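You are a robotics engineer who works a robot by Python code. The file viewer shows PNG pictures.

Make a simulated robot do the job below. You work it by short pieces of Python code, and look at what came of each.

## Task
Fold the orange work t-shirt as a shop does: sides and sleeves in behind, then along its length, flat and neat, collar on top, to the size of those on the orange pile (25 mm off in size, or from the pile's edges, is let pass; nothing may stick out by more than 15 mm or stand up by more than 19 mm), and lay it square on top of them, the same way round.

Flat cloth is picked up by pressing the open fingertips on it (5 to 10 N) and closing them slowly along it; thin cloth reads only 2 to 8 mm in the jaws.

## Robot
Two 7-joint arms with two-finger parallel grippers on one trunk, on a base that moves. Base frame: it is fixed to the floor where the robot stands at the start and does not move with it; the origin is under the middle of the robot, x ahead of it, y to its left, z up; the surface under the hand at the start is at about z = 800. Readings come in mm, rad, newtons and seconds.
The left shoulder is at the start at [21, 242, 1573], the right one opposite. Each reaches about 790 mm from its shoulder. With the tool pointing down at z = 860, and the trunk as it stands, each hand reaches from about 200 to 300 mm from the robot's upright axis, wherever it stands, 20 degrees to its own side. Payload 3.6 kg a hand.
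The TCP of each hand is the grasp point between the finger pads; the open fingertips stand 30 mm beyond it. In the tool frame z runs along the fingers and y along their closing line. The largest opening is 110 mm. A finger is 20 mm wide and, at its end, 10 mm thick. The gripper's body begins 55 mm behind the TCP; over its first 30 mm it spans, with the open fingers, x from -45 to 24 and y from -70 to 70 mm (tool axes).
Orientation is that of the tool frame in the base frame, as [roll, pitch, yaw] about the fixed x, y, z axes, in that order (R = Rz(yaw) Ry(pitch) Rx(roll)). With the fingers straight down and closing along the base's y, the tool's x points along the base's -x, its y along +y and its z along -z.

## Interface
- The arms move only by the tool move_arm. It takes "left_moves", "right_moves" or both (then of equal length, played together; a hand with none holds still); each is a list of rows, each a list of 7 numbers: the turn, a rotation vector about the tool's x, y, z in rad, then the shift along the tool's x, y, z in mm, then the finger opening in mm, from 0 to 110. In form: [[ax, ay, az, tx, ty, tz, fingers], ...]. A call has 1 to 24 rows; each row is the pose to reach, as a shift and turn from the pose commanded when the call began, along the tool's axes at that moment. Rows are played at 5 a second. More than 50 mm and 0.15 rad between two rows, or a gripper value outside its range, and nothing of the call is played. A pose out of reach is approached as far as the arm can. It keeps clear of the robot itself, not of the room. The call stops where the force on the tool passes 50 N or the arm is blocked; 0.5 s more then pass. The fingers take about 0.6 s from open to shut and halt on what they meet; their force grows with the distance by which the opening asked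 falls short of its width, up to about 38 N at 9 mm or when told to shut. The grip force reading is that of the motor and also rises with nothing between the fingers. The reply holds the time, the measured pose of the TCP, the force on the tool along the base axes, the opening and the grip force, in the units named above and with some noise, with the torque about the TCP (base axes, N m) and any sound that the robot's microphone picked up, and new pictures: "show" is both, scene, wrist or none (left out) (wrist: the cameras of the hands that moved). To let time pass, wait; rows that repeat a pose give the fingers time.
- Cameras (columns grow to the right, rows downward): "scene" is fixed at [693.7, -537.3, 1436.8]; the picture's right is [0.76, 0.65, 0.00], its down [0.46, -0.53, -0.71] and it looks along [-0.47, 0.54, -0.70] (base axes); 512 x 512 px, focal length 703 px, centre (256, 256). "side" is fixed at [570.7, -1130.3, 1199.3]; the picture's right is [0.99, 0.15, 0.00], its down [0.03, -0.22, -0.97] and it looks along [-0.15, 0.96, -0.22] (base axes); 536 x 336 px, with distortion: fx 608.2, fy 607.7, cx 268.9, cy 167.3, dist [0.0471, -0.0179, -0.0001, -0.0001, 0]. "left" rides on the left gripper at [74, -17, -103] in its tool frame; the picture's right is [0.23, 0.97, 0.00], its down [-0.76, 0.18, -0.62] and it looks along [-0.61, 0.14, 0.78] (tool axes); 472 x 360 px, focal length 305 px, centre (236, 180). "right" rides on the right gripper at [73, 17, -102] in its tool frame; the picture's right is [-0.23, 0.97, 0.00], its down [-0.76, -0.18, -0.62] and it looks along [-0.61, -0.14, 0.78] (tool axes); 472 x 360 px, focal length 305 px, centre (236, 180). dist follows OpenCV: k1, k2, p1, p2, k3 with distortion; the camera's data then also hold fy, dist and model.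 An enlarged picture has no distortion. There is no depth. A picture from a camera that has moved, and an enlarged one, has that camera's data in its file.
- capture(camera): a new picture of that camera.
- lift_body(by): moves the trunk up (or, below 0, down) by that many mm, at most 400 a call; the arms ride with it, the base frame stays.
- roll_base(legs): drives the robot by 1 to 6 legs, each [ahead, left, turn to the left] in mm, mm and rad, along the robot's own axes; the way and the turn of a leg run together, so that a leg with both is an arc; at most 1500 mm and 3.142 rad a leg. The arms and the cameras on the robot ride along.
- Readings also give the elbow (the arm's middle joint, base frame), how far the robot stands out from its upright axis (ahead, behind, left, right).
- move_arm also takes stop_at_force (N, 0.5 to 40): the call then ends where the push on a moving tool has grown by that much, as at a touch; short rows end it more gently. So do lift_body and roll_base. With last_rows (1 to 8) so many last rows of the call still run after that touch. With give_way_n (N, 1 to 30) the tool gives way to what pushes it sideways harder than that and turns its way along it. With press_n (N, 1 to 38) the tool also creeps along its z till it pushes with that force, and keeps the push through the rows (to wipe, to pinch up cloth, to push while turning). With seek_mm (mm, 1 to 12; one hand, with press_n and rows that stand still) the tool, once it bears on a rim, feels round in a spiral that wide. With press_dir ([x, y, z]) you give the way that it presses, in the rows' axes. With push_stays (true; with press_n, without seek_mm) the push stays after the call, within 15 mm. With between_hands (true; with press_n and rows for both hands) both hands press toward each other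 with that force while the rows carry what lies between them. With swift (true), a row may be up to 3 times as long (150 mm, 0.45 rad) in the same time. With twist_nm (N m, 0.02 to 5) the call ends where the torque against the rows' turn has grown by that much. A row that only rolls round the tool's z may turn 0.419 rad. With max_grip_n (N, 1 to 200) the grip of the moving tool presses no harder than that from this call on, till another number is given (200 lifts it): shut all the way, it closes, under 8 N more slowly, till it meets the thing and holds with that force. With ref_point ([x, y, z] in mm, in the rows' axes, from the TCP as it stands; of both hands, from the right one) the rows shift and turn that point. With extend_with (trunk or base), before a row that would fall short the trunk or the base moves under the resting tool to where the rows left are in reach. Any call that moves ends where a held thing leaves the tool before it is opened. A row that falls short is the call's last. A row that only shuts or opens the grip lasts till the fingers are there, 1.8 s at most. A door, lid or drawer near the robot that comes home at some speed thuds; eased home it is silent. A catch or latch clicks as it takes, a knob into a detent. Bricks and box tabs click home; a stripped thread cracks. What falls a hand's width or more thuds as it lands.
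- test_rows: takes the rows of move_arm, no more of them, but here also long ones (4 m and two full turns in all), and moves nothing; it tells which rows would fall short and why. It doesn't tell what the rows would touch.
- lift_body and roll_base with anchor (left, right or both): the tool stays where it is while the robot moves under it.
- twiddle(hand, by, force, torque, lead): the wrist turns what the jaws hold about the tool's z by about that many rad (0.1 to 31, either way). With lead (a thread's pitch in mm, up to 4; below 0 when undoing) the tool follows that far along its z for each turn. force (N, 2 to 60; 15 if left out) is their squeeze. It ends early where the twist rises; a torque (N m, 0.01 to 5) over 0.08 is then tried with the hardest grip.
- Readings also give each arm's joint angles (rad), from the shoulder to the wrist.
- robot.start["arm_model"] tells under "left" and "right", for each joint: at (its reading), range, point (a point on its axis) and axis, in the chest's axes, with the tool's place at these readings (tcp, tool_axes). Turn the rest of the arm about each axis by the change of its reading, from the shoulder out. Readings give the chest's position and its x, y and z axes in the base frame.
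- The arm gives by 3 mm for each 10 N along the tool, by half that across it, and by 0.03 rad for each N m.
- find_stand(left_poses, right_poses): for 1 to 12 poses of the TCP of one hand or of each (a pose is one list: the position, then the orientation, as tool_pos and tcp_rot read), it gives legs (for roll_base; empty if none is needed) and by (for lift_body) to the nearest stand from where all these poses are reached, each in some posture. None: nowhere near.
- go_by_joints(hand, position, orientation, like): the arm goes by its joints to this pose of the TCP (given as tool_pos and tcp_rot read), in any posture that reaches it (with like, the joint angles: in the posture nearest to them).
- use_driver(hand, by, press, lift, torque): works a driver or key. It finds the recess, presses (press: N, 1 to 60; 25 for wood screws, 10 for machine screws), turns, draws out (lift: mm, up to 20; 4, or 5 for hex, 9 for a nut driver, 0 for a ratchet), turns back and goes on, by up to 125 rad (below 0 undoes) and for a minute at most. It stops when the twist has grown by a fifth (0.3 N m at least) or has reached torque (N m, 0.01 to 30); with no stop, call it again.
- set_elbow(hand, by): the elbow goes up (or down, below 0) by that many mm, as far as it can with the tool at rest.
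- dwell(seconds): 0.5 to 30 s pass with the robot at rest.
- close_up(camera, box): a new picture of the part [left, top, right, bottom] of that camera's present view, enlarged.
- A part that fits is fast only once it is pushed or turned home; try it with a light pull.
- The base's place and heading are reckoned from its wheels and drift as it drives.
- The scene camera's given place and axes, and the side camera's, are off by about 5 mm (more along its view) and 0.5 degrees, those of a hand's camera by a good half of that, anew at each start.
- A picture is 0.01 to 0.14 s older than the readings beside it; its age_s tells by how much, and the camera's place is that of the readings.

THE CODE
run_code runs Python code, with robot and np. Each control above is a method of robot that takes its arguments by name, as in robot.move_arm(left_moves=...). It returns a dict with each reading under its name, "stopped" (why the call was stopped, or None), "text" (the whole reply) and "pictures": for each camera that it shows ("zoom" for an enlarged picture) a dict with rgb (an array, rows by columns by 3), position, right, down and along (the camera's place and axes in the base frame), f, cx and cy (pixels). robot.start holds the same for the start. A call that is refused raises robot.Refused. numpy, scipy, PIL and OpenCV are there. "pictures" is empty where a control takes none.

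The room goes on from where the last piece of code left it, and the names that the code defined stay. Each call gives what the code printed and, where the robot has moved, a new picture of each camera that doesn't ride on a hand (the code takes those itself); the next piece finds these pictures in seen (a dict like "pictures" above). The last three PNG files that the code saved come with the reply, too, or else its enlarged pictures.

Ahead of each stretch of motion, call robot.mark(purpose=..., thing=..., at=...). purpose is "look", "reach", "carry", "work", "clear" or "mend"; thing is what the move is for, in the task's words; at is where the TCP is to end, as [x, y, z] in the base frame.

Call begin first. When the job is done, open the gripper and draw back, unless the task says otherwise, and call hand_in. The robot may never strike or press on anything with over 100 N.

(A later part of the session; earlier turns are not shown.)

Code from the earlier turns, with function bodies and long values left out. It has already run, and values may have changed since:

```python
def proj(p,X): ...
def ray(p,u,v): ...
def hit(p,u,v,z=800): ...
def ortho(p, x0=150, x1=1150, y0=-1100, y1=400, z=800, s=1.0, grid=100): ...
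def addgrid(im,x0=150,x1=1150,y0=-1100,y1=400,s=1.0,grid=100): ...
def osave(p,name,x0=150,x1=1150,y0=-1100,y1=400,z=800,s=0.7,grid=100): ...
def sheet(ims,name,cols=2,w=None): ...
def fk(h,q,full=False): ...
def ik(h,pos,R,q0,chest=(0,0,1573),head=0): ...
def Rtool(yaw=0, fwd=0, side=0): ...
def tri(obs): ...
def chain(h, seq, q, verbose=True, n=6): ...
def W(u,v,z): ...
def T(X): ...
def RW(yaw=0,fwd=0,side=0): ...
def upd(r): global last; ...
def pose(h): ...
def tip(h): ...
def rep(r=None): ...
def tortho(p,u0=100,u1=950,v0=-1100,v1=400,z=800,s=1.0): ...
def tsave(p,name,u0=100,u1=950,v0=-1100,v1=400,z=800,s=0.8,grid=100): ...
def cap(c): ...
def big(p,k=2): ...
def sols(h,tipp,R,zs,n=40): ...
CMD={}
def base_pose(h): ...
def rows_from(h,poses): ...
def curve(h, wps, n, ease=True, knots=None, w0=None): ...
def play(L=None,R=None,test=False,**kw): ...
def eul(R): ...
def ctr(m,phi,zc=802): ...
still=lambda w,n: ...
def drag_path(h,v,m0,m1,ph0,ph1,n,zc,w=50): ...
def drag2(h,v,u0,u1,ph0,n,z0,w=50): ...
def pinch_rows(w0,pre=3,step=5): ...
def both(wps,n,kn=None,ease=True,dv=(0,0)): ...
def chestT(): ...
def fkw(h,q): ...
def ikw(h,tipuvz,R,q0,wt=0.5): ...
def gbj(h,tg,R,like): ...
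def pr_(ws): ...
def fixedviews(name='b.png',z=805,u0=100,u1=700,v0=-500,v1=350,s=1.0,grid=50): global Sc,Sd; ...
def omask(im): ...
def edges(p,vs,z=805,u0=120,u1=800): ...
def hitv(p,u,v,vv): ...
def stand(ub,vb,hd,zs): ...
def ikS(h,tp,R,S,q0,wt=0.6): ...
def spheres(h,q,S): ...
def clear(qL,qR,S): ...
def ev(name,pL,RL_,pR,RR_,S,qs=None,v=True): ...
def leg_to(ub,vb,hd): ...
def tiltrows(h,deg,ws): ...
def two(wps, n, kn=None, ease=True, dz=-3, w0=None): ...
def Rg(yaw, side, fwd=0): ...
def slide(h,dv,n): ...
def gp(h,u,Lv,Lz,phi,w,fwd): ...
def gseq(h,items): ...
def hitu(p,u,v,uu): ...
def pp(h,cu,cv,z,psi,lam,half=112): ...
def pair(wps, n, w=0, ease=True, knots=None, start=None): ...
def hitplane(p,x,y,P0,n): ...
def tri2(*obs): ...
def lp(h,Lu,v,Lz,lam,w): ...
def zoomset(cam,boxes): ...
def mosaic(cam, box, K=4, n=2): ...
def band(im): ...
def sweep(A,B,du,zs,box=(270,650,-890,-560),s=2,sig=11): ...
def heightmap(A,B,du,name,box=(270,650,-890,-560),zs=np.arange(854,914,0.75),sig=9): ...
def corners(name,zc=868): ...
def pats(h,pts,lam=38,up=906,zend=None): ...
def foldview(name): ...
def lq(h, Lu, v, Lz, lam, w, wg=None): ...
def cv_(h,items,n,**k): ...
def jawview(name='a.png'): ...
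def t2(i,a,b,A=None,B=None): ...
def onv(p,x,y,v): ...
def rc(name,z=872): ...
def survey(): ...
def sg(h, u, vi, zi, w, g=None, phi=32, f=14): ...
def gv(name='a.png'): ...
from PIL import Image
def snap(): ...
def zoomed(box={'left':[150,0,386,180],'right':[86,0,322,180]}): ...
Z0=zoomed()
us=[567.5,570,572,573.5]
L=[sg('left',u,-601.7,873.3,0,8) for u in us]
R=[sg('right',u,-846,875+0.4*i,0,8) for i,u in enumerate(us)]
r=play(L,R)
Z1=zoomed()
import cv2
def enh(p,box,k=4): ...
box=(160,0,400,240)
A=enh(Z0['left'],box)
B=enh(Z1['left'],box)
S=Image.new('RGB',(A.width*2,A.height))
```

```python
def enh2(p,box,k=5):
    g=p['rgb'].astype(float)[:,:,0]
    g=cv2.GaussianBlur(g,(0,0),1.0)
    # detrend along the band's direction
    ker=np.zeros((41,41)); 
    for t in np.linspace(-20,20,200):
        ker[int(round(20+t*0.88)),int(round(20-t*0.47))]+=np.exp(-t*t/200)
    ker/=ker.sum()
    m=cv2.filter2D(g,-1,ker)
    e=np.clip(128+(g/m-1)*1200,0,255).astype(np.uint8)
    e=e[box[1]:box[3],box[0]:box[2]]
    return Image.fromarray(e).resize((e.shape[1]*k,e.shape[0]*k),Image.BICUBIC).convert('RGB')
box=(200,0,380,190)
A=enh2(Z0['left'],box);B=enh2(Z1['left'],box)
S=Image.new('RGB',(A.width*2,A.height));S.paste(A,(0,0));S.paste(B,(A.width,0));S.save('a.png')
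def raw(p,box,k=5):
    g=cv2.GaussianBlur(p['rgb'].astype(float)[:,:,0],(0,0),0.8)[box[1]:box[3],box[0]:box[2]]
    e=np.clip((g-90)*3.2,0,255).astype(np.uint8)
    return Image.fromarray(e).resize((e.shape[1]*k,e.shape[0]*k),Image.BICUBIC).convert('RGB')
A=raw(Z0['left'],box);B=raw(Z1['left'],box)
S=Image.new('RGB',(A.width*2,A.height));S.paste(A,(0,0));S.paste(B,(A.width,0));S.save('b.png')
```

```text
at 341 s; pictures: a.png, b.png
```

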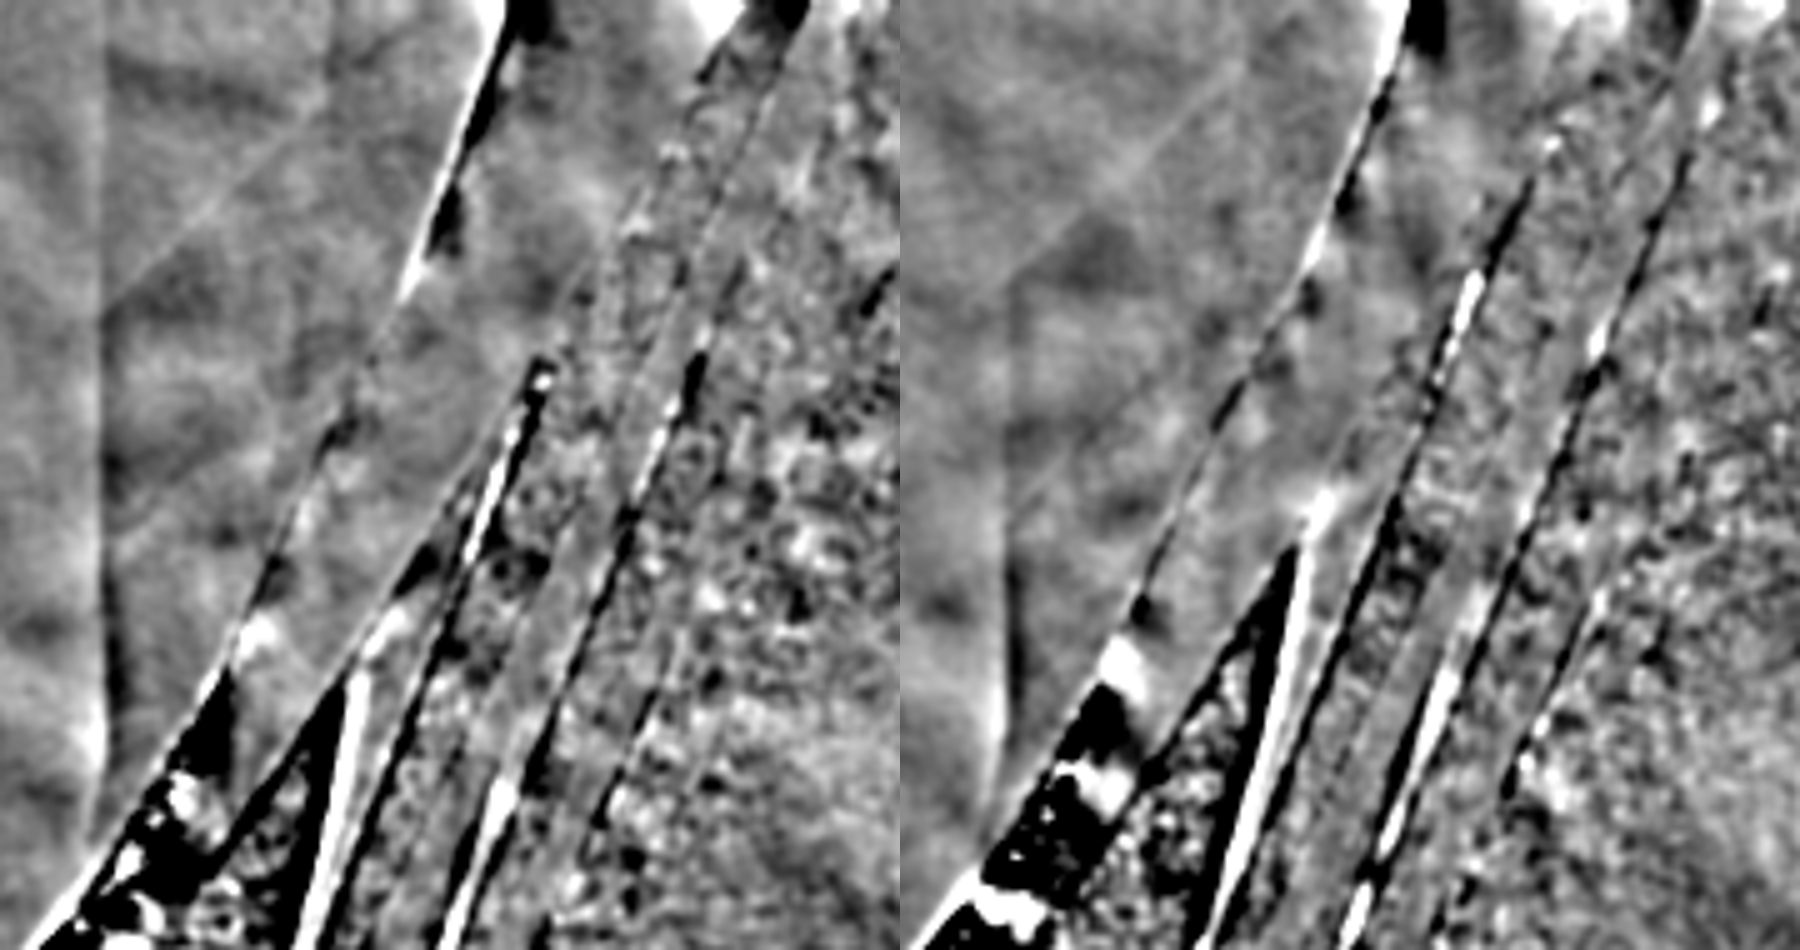

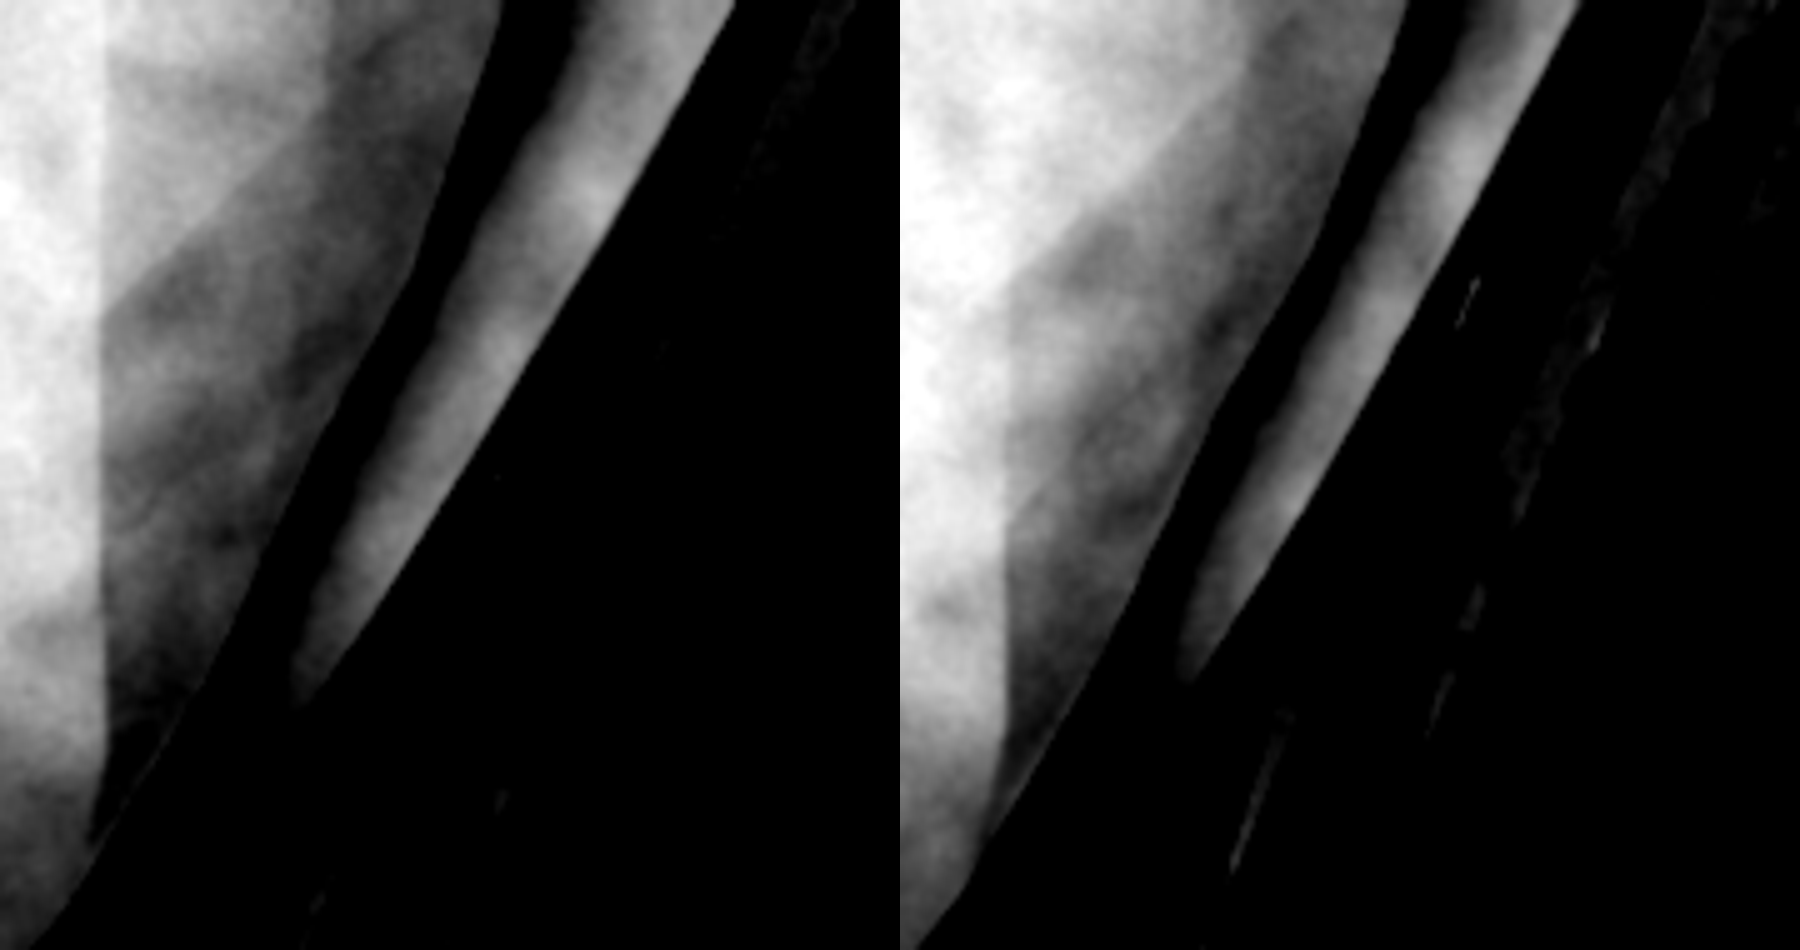

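```python
us=[575,577.5,580,581.5]
L=[sg('left',u,-601.5,873.3,0,8) for u in us]
R=[sg('right',u,-846.3,876.2,0,8) for i,u in enumerate(us)]
r=play(L,R); rep(r)
Z2=zoomed(); S2=snap()
sheet([big(Z1['left'],2),big(Z2['left'],2)],'a.png')
sheet([big(Z1['right'],2),big(Z2['right'],2)],'b.png')
box=(200,0,380,190)
A=raw(Z1['left'],box);B=raw(Z2['left'],box)
S=Image.new('RGB',(A.width*2,A.height));S.paste(A,(0,0));S.paste(B,(A.width,0));S.save('c.png')
```

```text
stopped: None clock 341.8
left tip(uvz) [ 580.3 -598.8  870.9] z [ 0.24 -0.51 -0.82] y [-0.    0.85 -0.53] F [0.0, -0.6, 1.1] w 3.1 gf 38.2 q [ 1.04  0.32 -0.81  0.87  1.64 -1.34  0.65]
right tip(uvz) [ 580.7 -849.9  874.5] z [ 0.24  0.52 -0.82] y [0.   0.85 0.53] F [-1.9, 0.6, 1.3] w 6.9 gf 12.2 q [ 1.02  0.29 -0.78  0.9   1.58 -1.34  0.71]
base [-30.2, -740.8, 0.045] [ -60.6 -738.9    0. ] chest [4.3, -737.6, 1248.7]
  > left joints allow a turn about the tool's z of: [3.665, -2.269]
  > right joints allow a turn about the tool's z of: [2.269, -3.665]
at 342 s; pictures: scene, side, a.png, b.png, c.png
```

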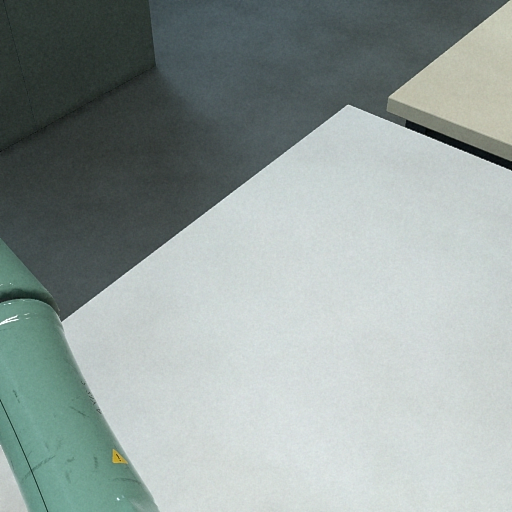

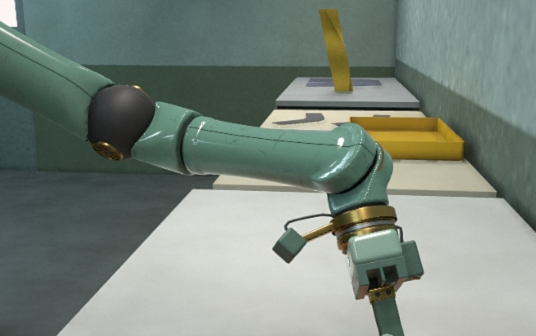

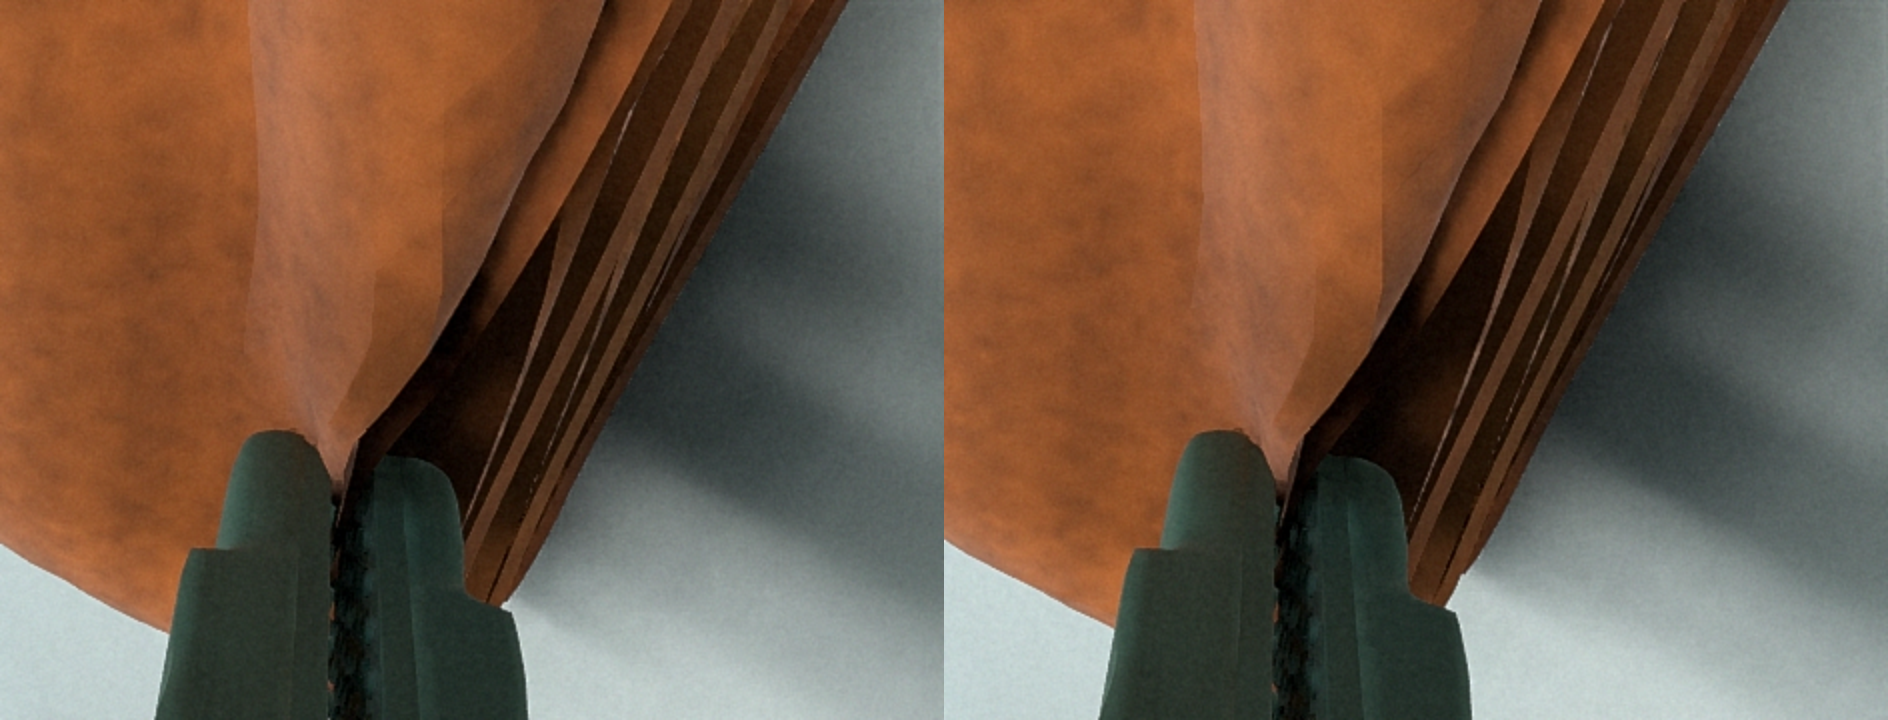

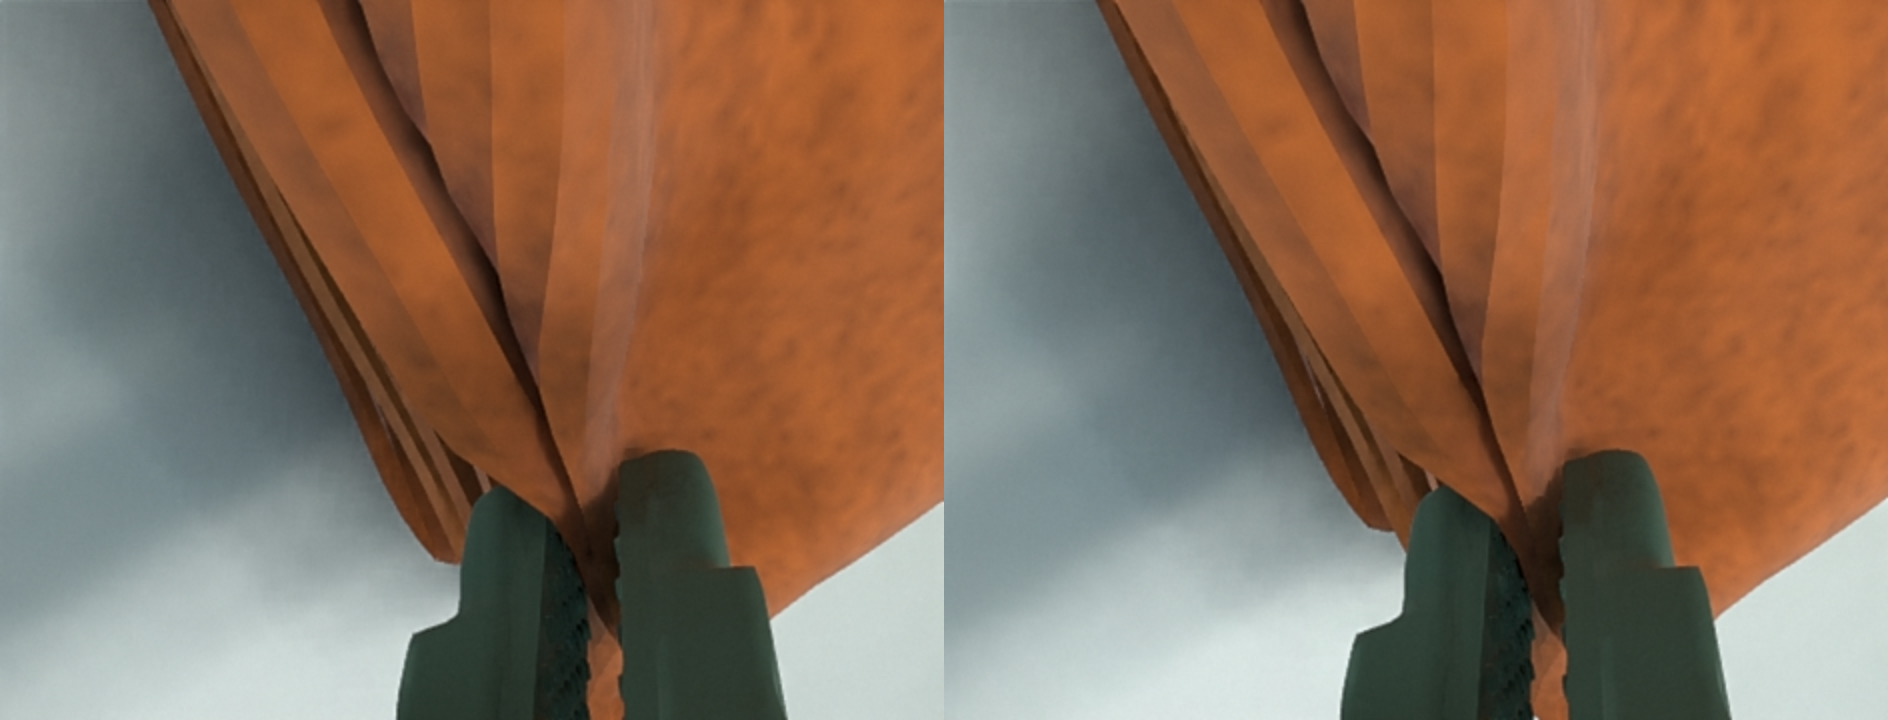

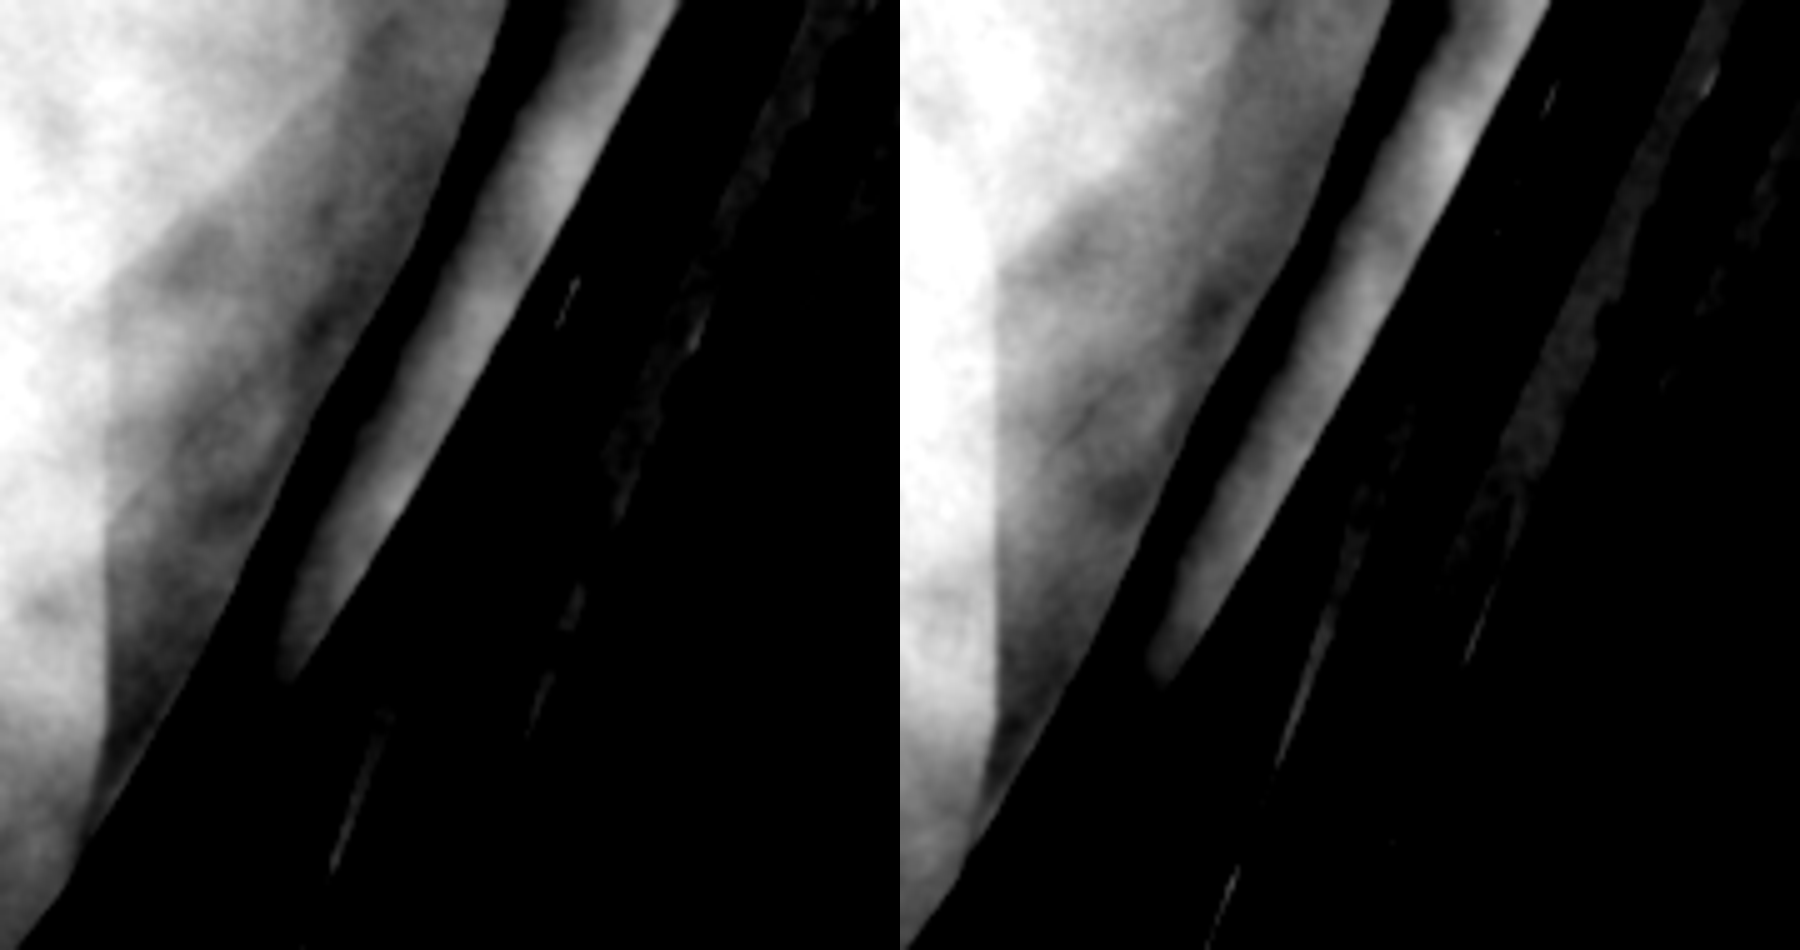

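```python
robot.mark(purpose="work",thing="folded orange t-shirt: draw its side edges out flat",at=[597,-551,896])
L=[sg('left',581.5,v,873.3,0,8) for v in (-600,-597,-594.5,-593)]
R=[sg('right',581.5,v,875.5,0,8) for v in (-846.5,-847,-847.5,-848)]
r=play(L,R); rep(r)
Z3=zoomed(); S3=snap()
sheet([big(Z2['left'],2),big(Z3['left'],2)],'a.png')
sheet([big(Z2['right'],2),big(Z3['right'],2)],'b.png')
```

```text
stopped: None clock 343.0
left tip(uvz) [ 580.9 -590.4  870.5] z [ 0.25 -0.51 -0.82] y [-0.    0.85 -0.53] F [0.5, -1.8, 0.9] w 3.1 gf 37.9 q [ 1.03  0.33 -0.8   0.87  1.65 -1.34  0.64]
right tip(uvz) [ 580.6 -851.1  873.8] z [ 0.24  0.52 -0.82] y [0.   0.85 0.53] F [-1.4, 1.2, 1.2] w 6.9 gf 11.6 q [ 1.02  0.3  -0.78  0.91  1.58 -1.34  0.71]
base [-30.2, -740.8, 0.045] [ -60.6 -738.9    0. ] chest [4.5, -737.7, 1248.7]
  > left joints allow a turn about the tool's z of: [3.491, -2.269]
  > right joints allow a turn about the tool's z of: [2.269, -3.665]
at 343 s; pictures: scene, side, a.png, b.png
```

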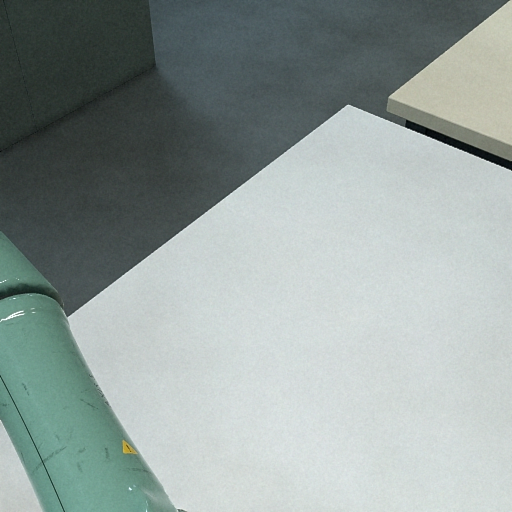

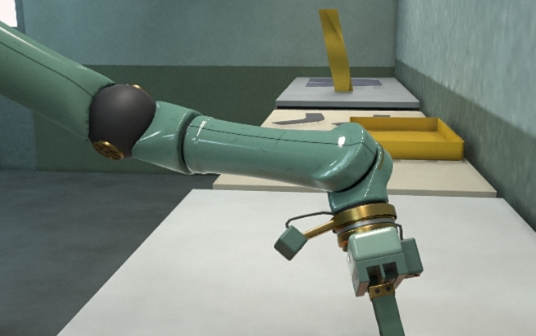

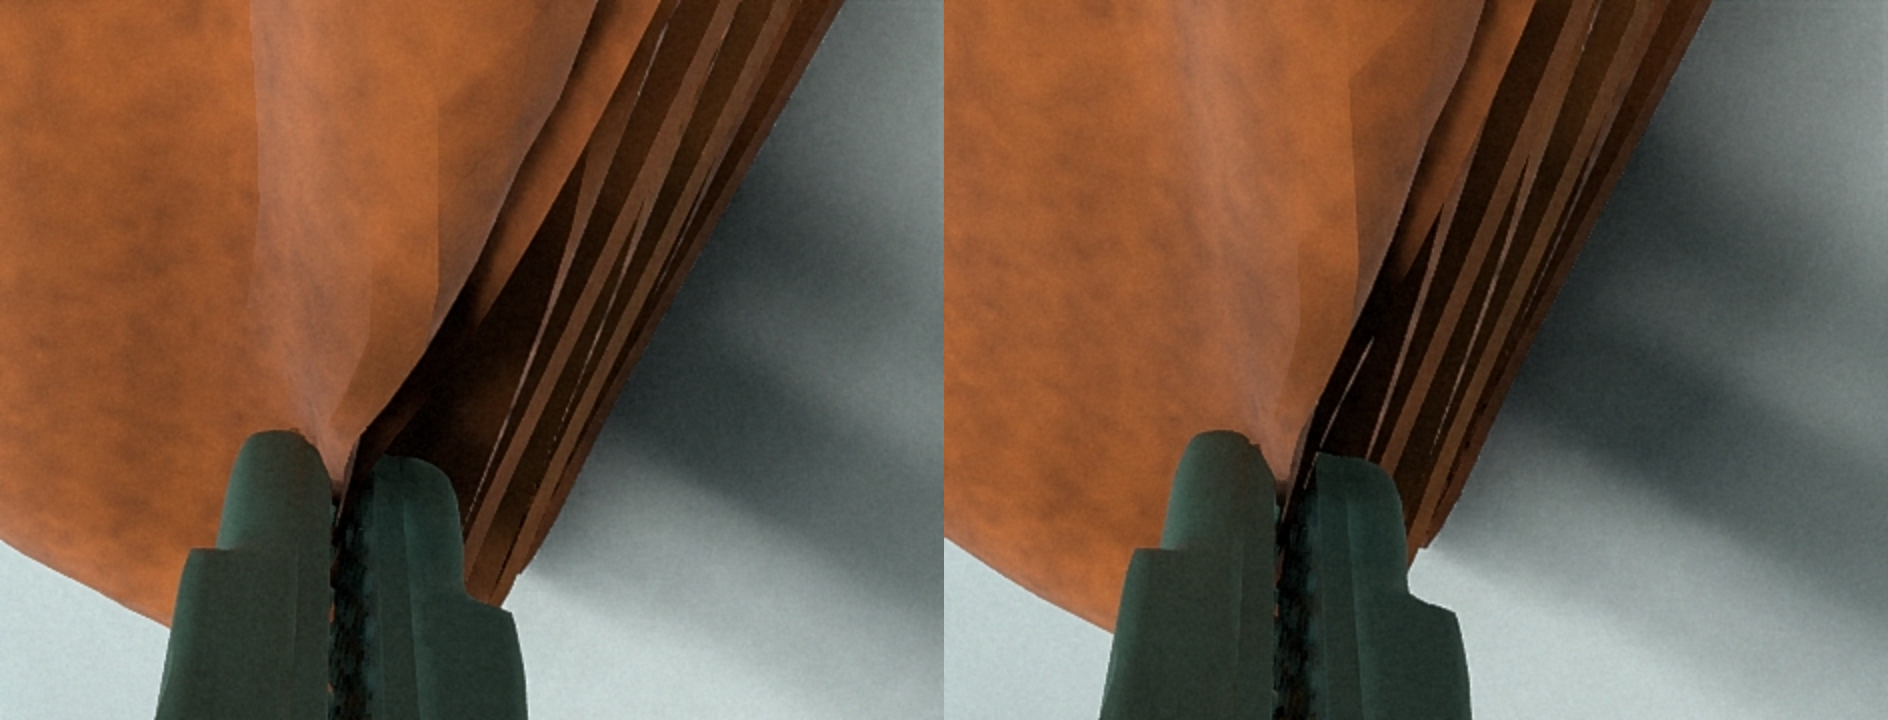

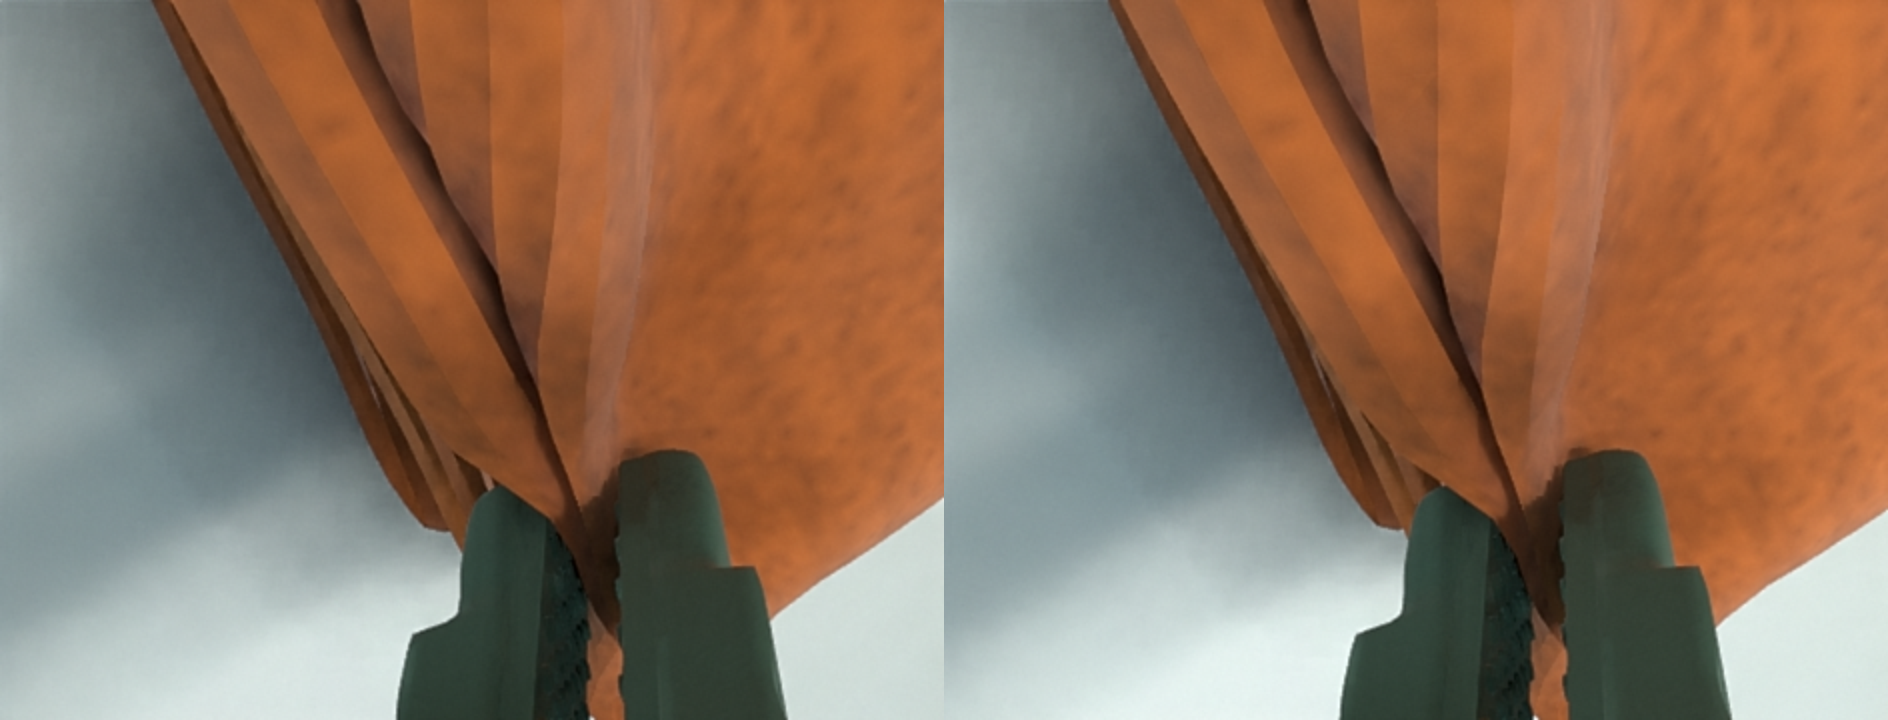

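```python
robot.mark(purpose="clear",thing="folded orange t-shirt",at=[585,-530,935])
def rel(h,u,vi,zi):
    s=1 if h=='left' else -1
    P=[sg(h,u,vi,zi+0.5,12),sg(h,u,vi,zi+1.5,20),sg(h,u,vi+s*0.5,zi+2.5,28),sg(h,u,vi+s*1,zi+4,32)]
    for d in (6,16,30):
        P.append(sg(h,u-0.15*d,vi+s*(1+0.5*d),zi+4+0.9*d,32))
    return P
L=rel('left',581.5,-593,873.3); R=rel('right',581.5,-848,875.5)
r=play(L,R); rep(r)
S4=snap()
sheet([big(S4['left'],2),big(S4['right'],2)],'a.png')
```

```text
stopped: None clock 345.0
left tip(uvz) [ 576.1 -563.7  895. ] z [ 0.24 -0.51 -0.82] y [-0.    0.85 -0.53] F [1.6, -0.4, -0.4] w 32.1 gf 0.0 q [ 1.03  0.42 -0.78  0.97  1.7  -1.42  0.7 ]
right tip(uvz) [ 577.1 -878.   897.2] z [ 0.24  0.52 -0.82] y [0.   0.85 0.53] F [-0.4, 0.1, -0.4] w 31.9 gf 0.1 q [ 1.02  0.38 -0.76  1.    1.64 -1.42  0.77]
base [-30.2, -740.8, 0.045] [ -60.6 -738.9    0. ] chest [4.9, -737.7, 1248.6]
  > left joints allow a turn about the tool's z of: [3.665, -2.269]
  > right joints allow a turn about the tool's z of: [2.269, -3.665]
at 345 s; pictures: scene, side, a.png
```

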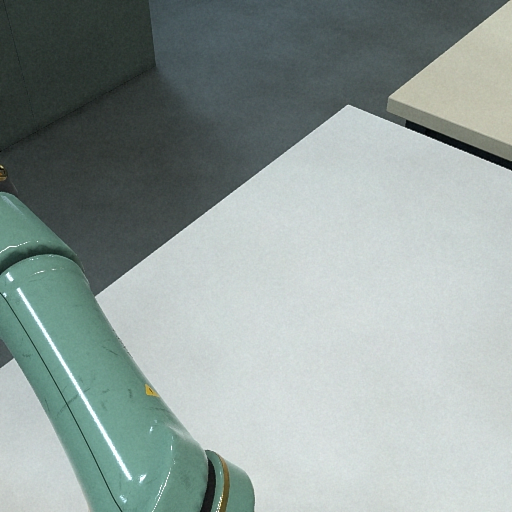

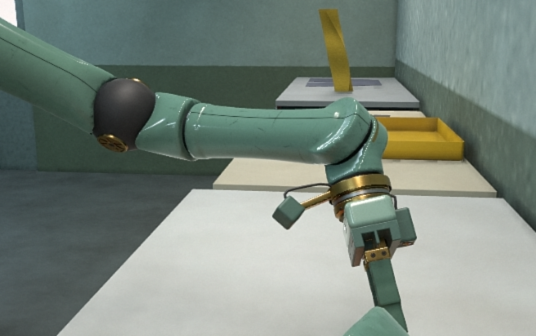

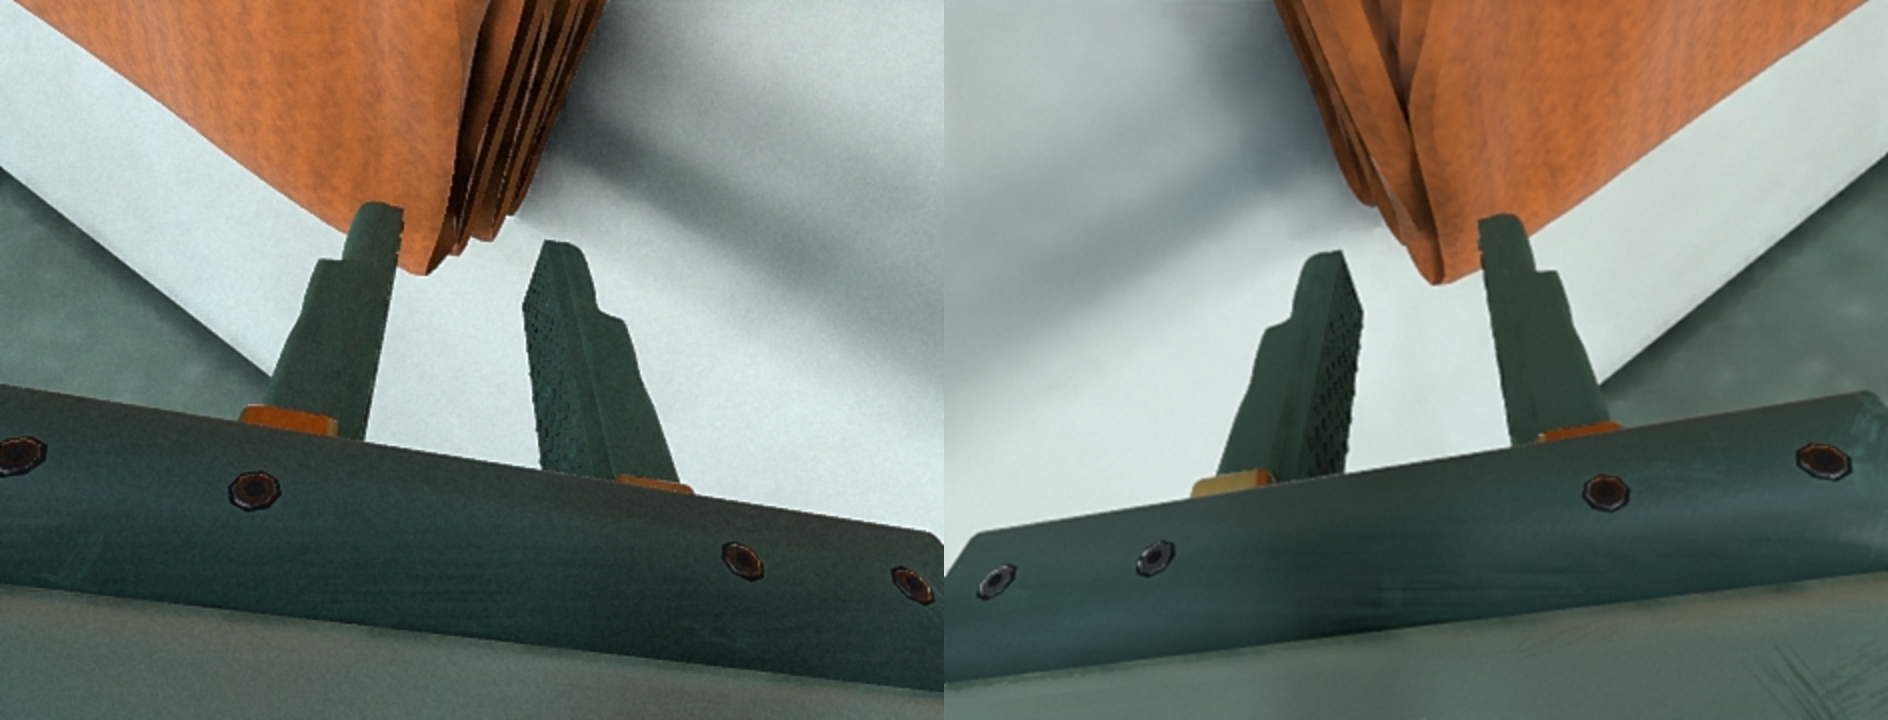

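```python
robot.mark(purpose="clear",thing="folded orange t-shirt",at=list(map(float,W(425,-555,1182))))
L=curve('left',[((530,-555,1000),RW(-35,12,-18),70),((425,-555,1152),RW(-90,8,0),110)],18)
R=curve('right',[((530,-888,1000),RW(35,12,18),70),((425,-888,1152),RW(90,8,0),110)],18)
play(L,R,test=True)
```

```text
every row is in reach
at 345 s; pictures: scene, side
```

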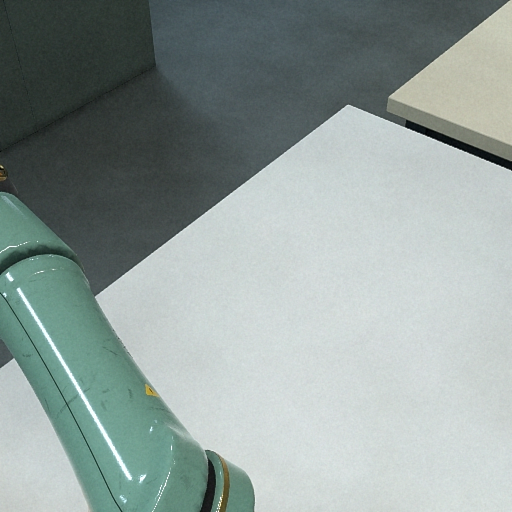

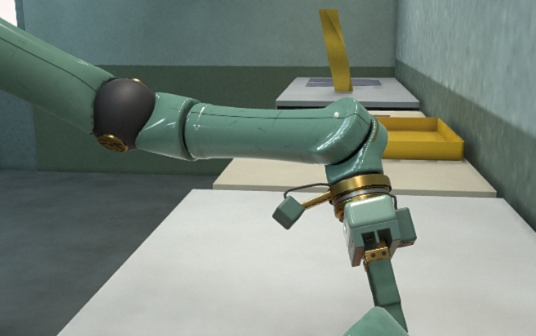

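```python
r=play(L,R); rep(r)
A,B,H,Q,du=survey()
```

```text
stopped: None clock 349.1
left tip(uvz) [ 424.9 -557.7 1151.4] z [ 0.14  0.01 -0.99] y [0.99 0.   0.14] F [0.7, 0.5, -0.4] w 107.3 gf 0.0 q [ 1.68  0.64 -1.18  1.78  2.46 -2.43  0.46]
right tip(uvz) [ 425.  -887.9 1151.9] z [ 0.14 -0.   -0.99] y [-0.99 -0.   -0.14] F [-0.2, 0.1, -0.1] w 107.9 gf 0.0 q [ 1.68  0.58 -1.19  1.77  2.46 -2.44  0.52]
base [-30.2, -740.8, 0.045] [ -60.6 -738.9    0. ] chest [4.8, -737.6, 1248.6]
  > left joints allow a turn about the tool's z of: [3.665, -3.491]
  > right joints allow a turn about the tool's z of: [3.491, -3.84]
{3.5: 0.6560178399085999, 4: 0.703514814376831, 4.5: 0.718508243560791, 5: 0.6960194110870361, 5.5: 0.6422258019447327, 6: 0.5750172138214111}
at 349 s; pictures: scene, side, a.png, b.png, c.png
```

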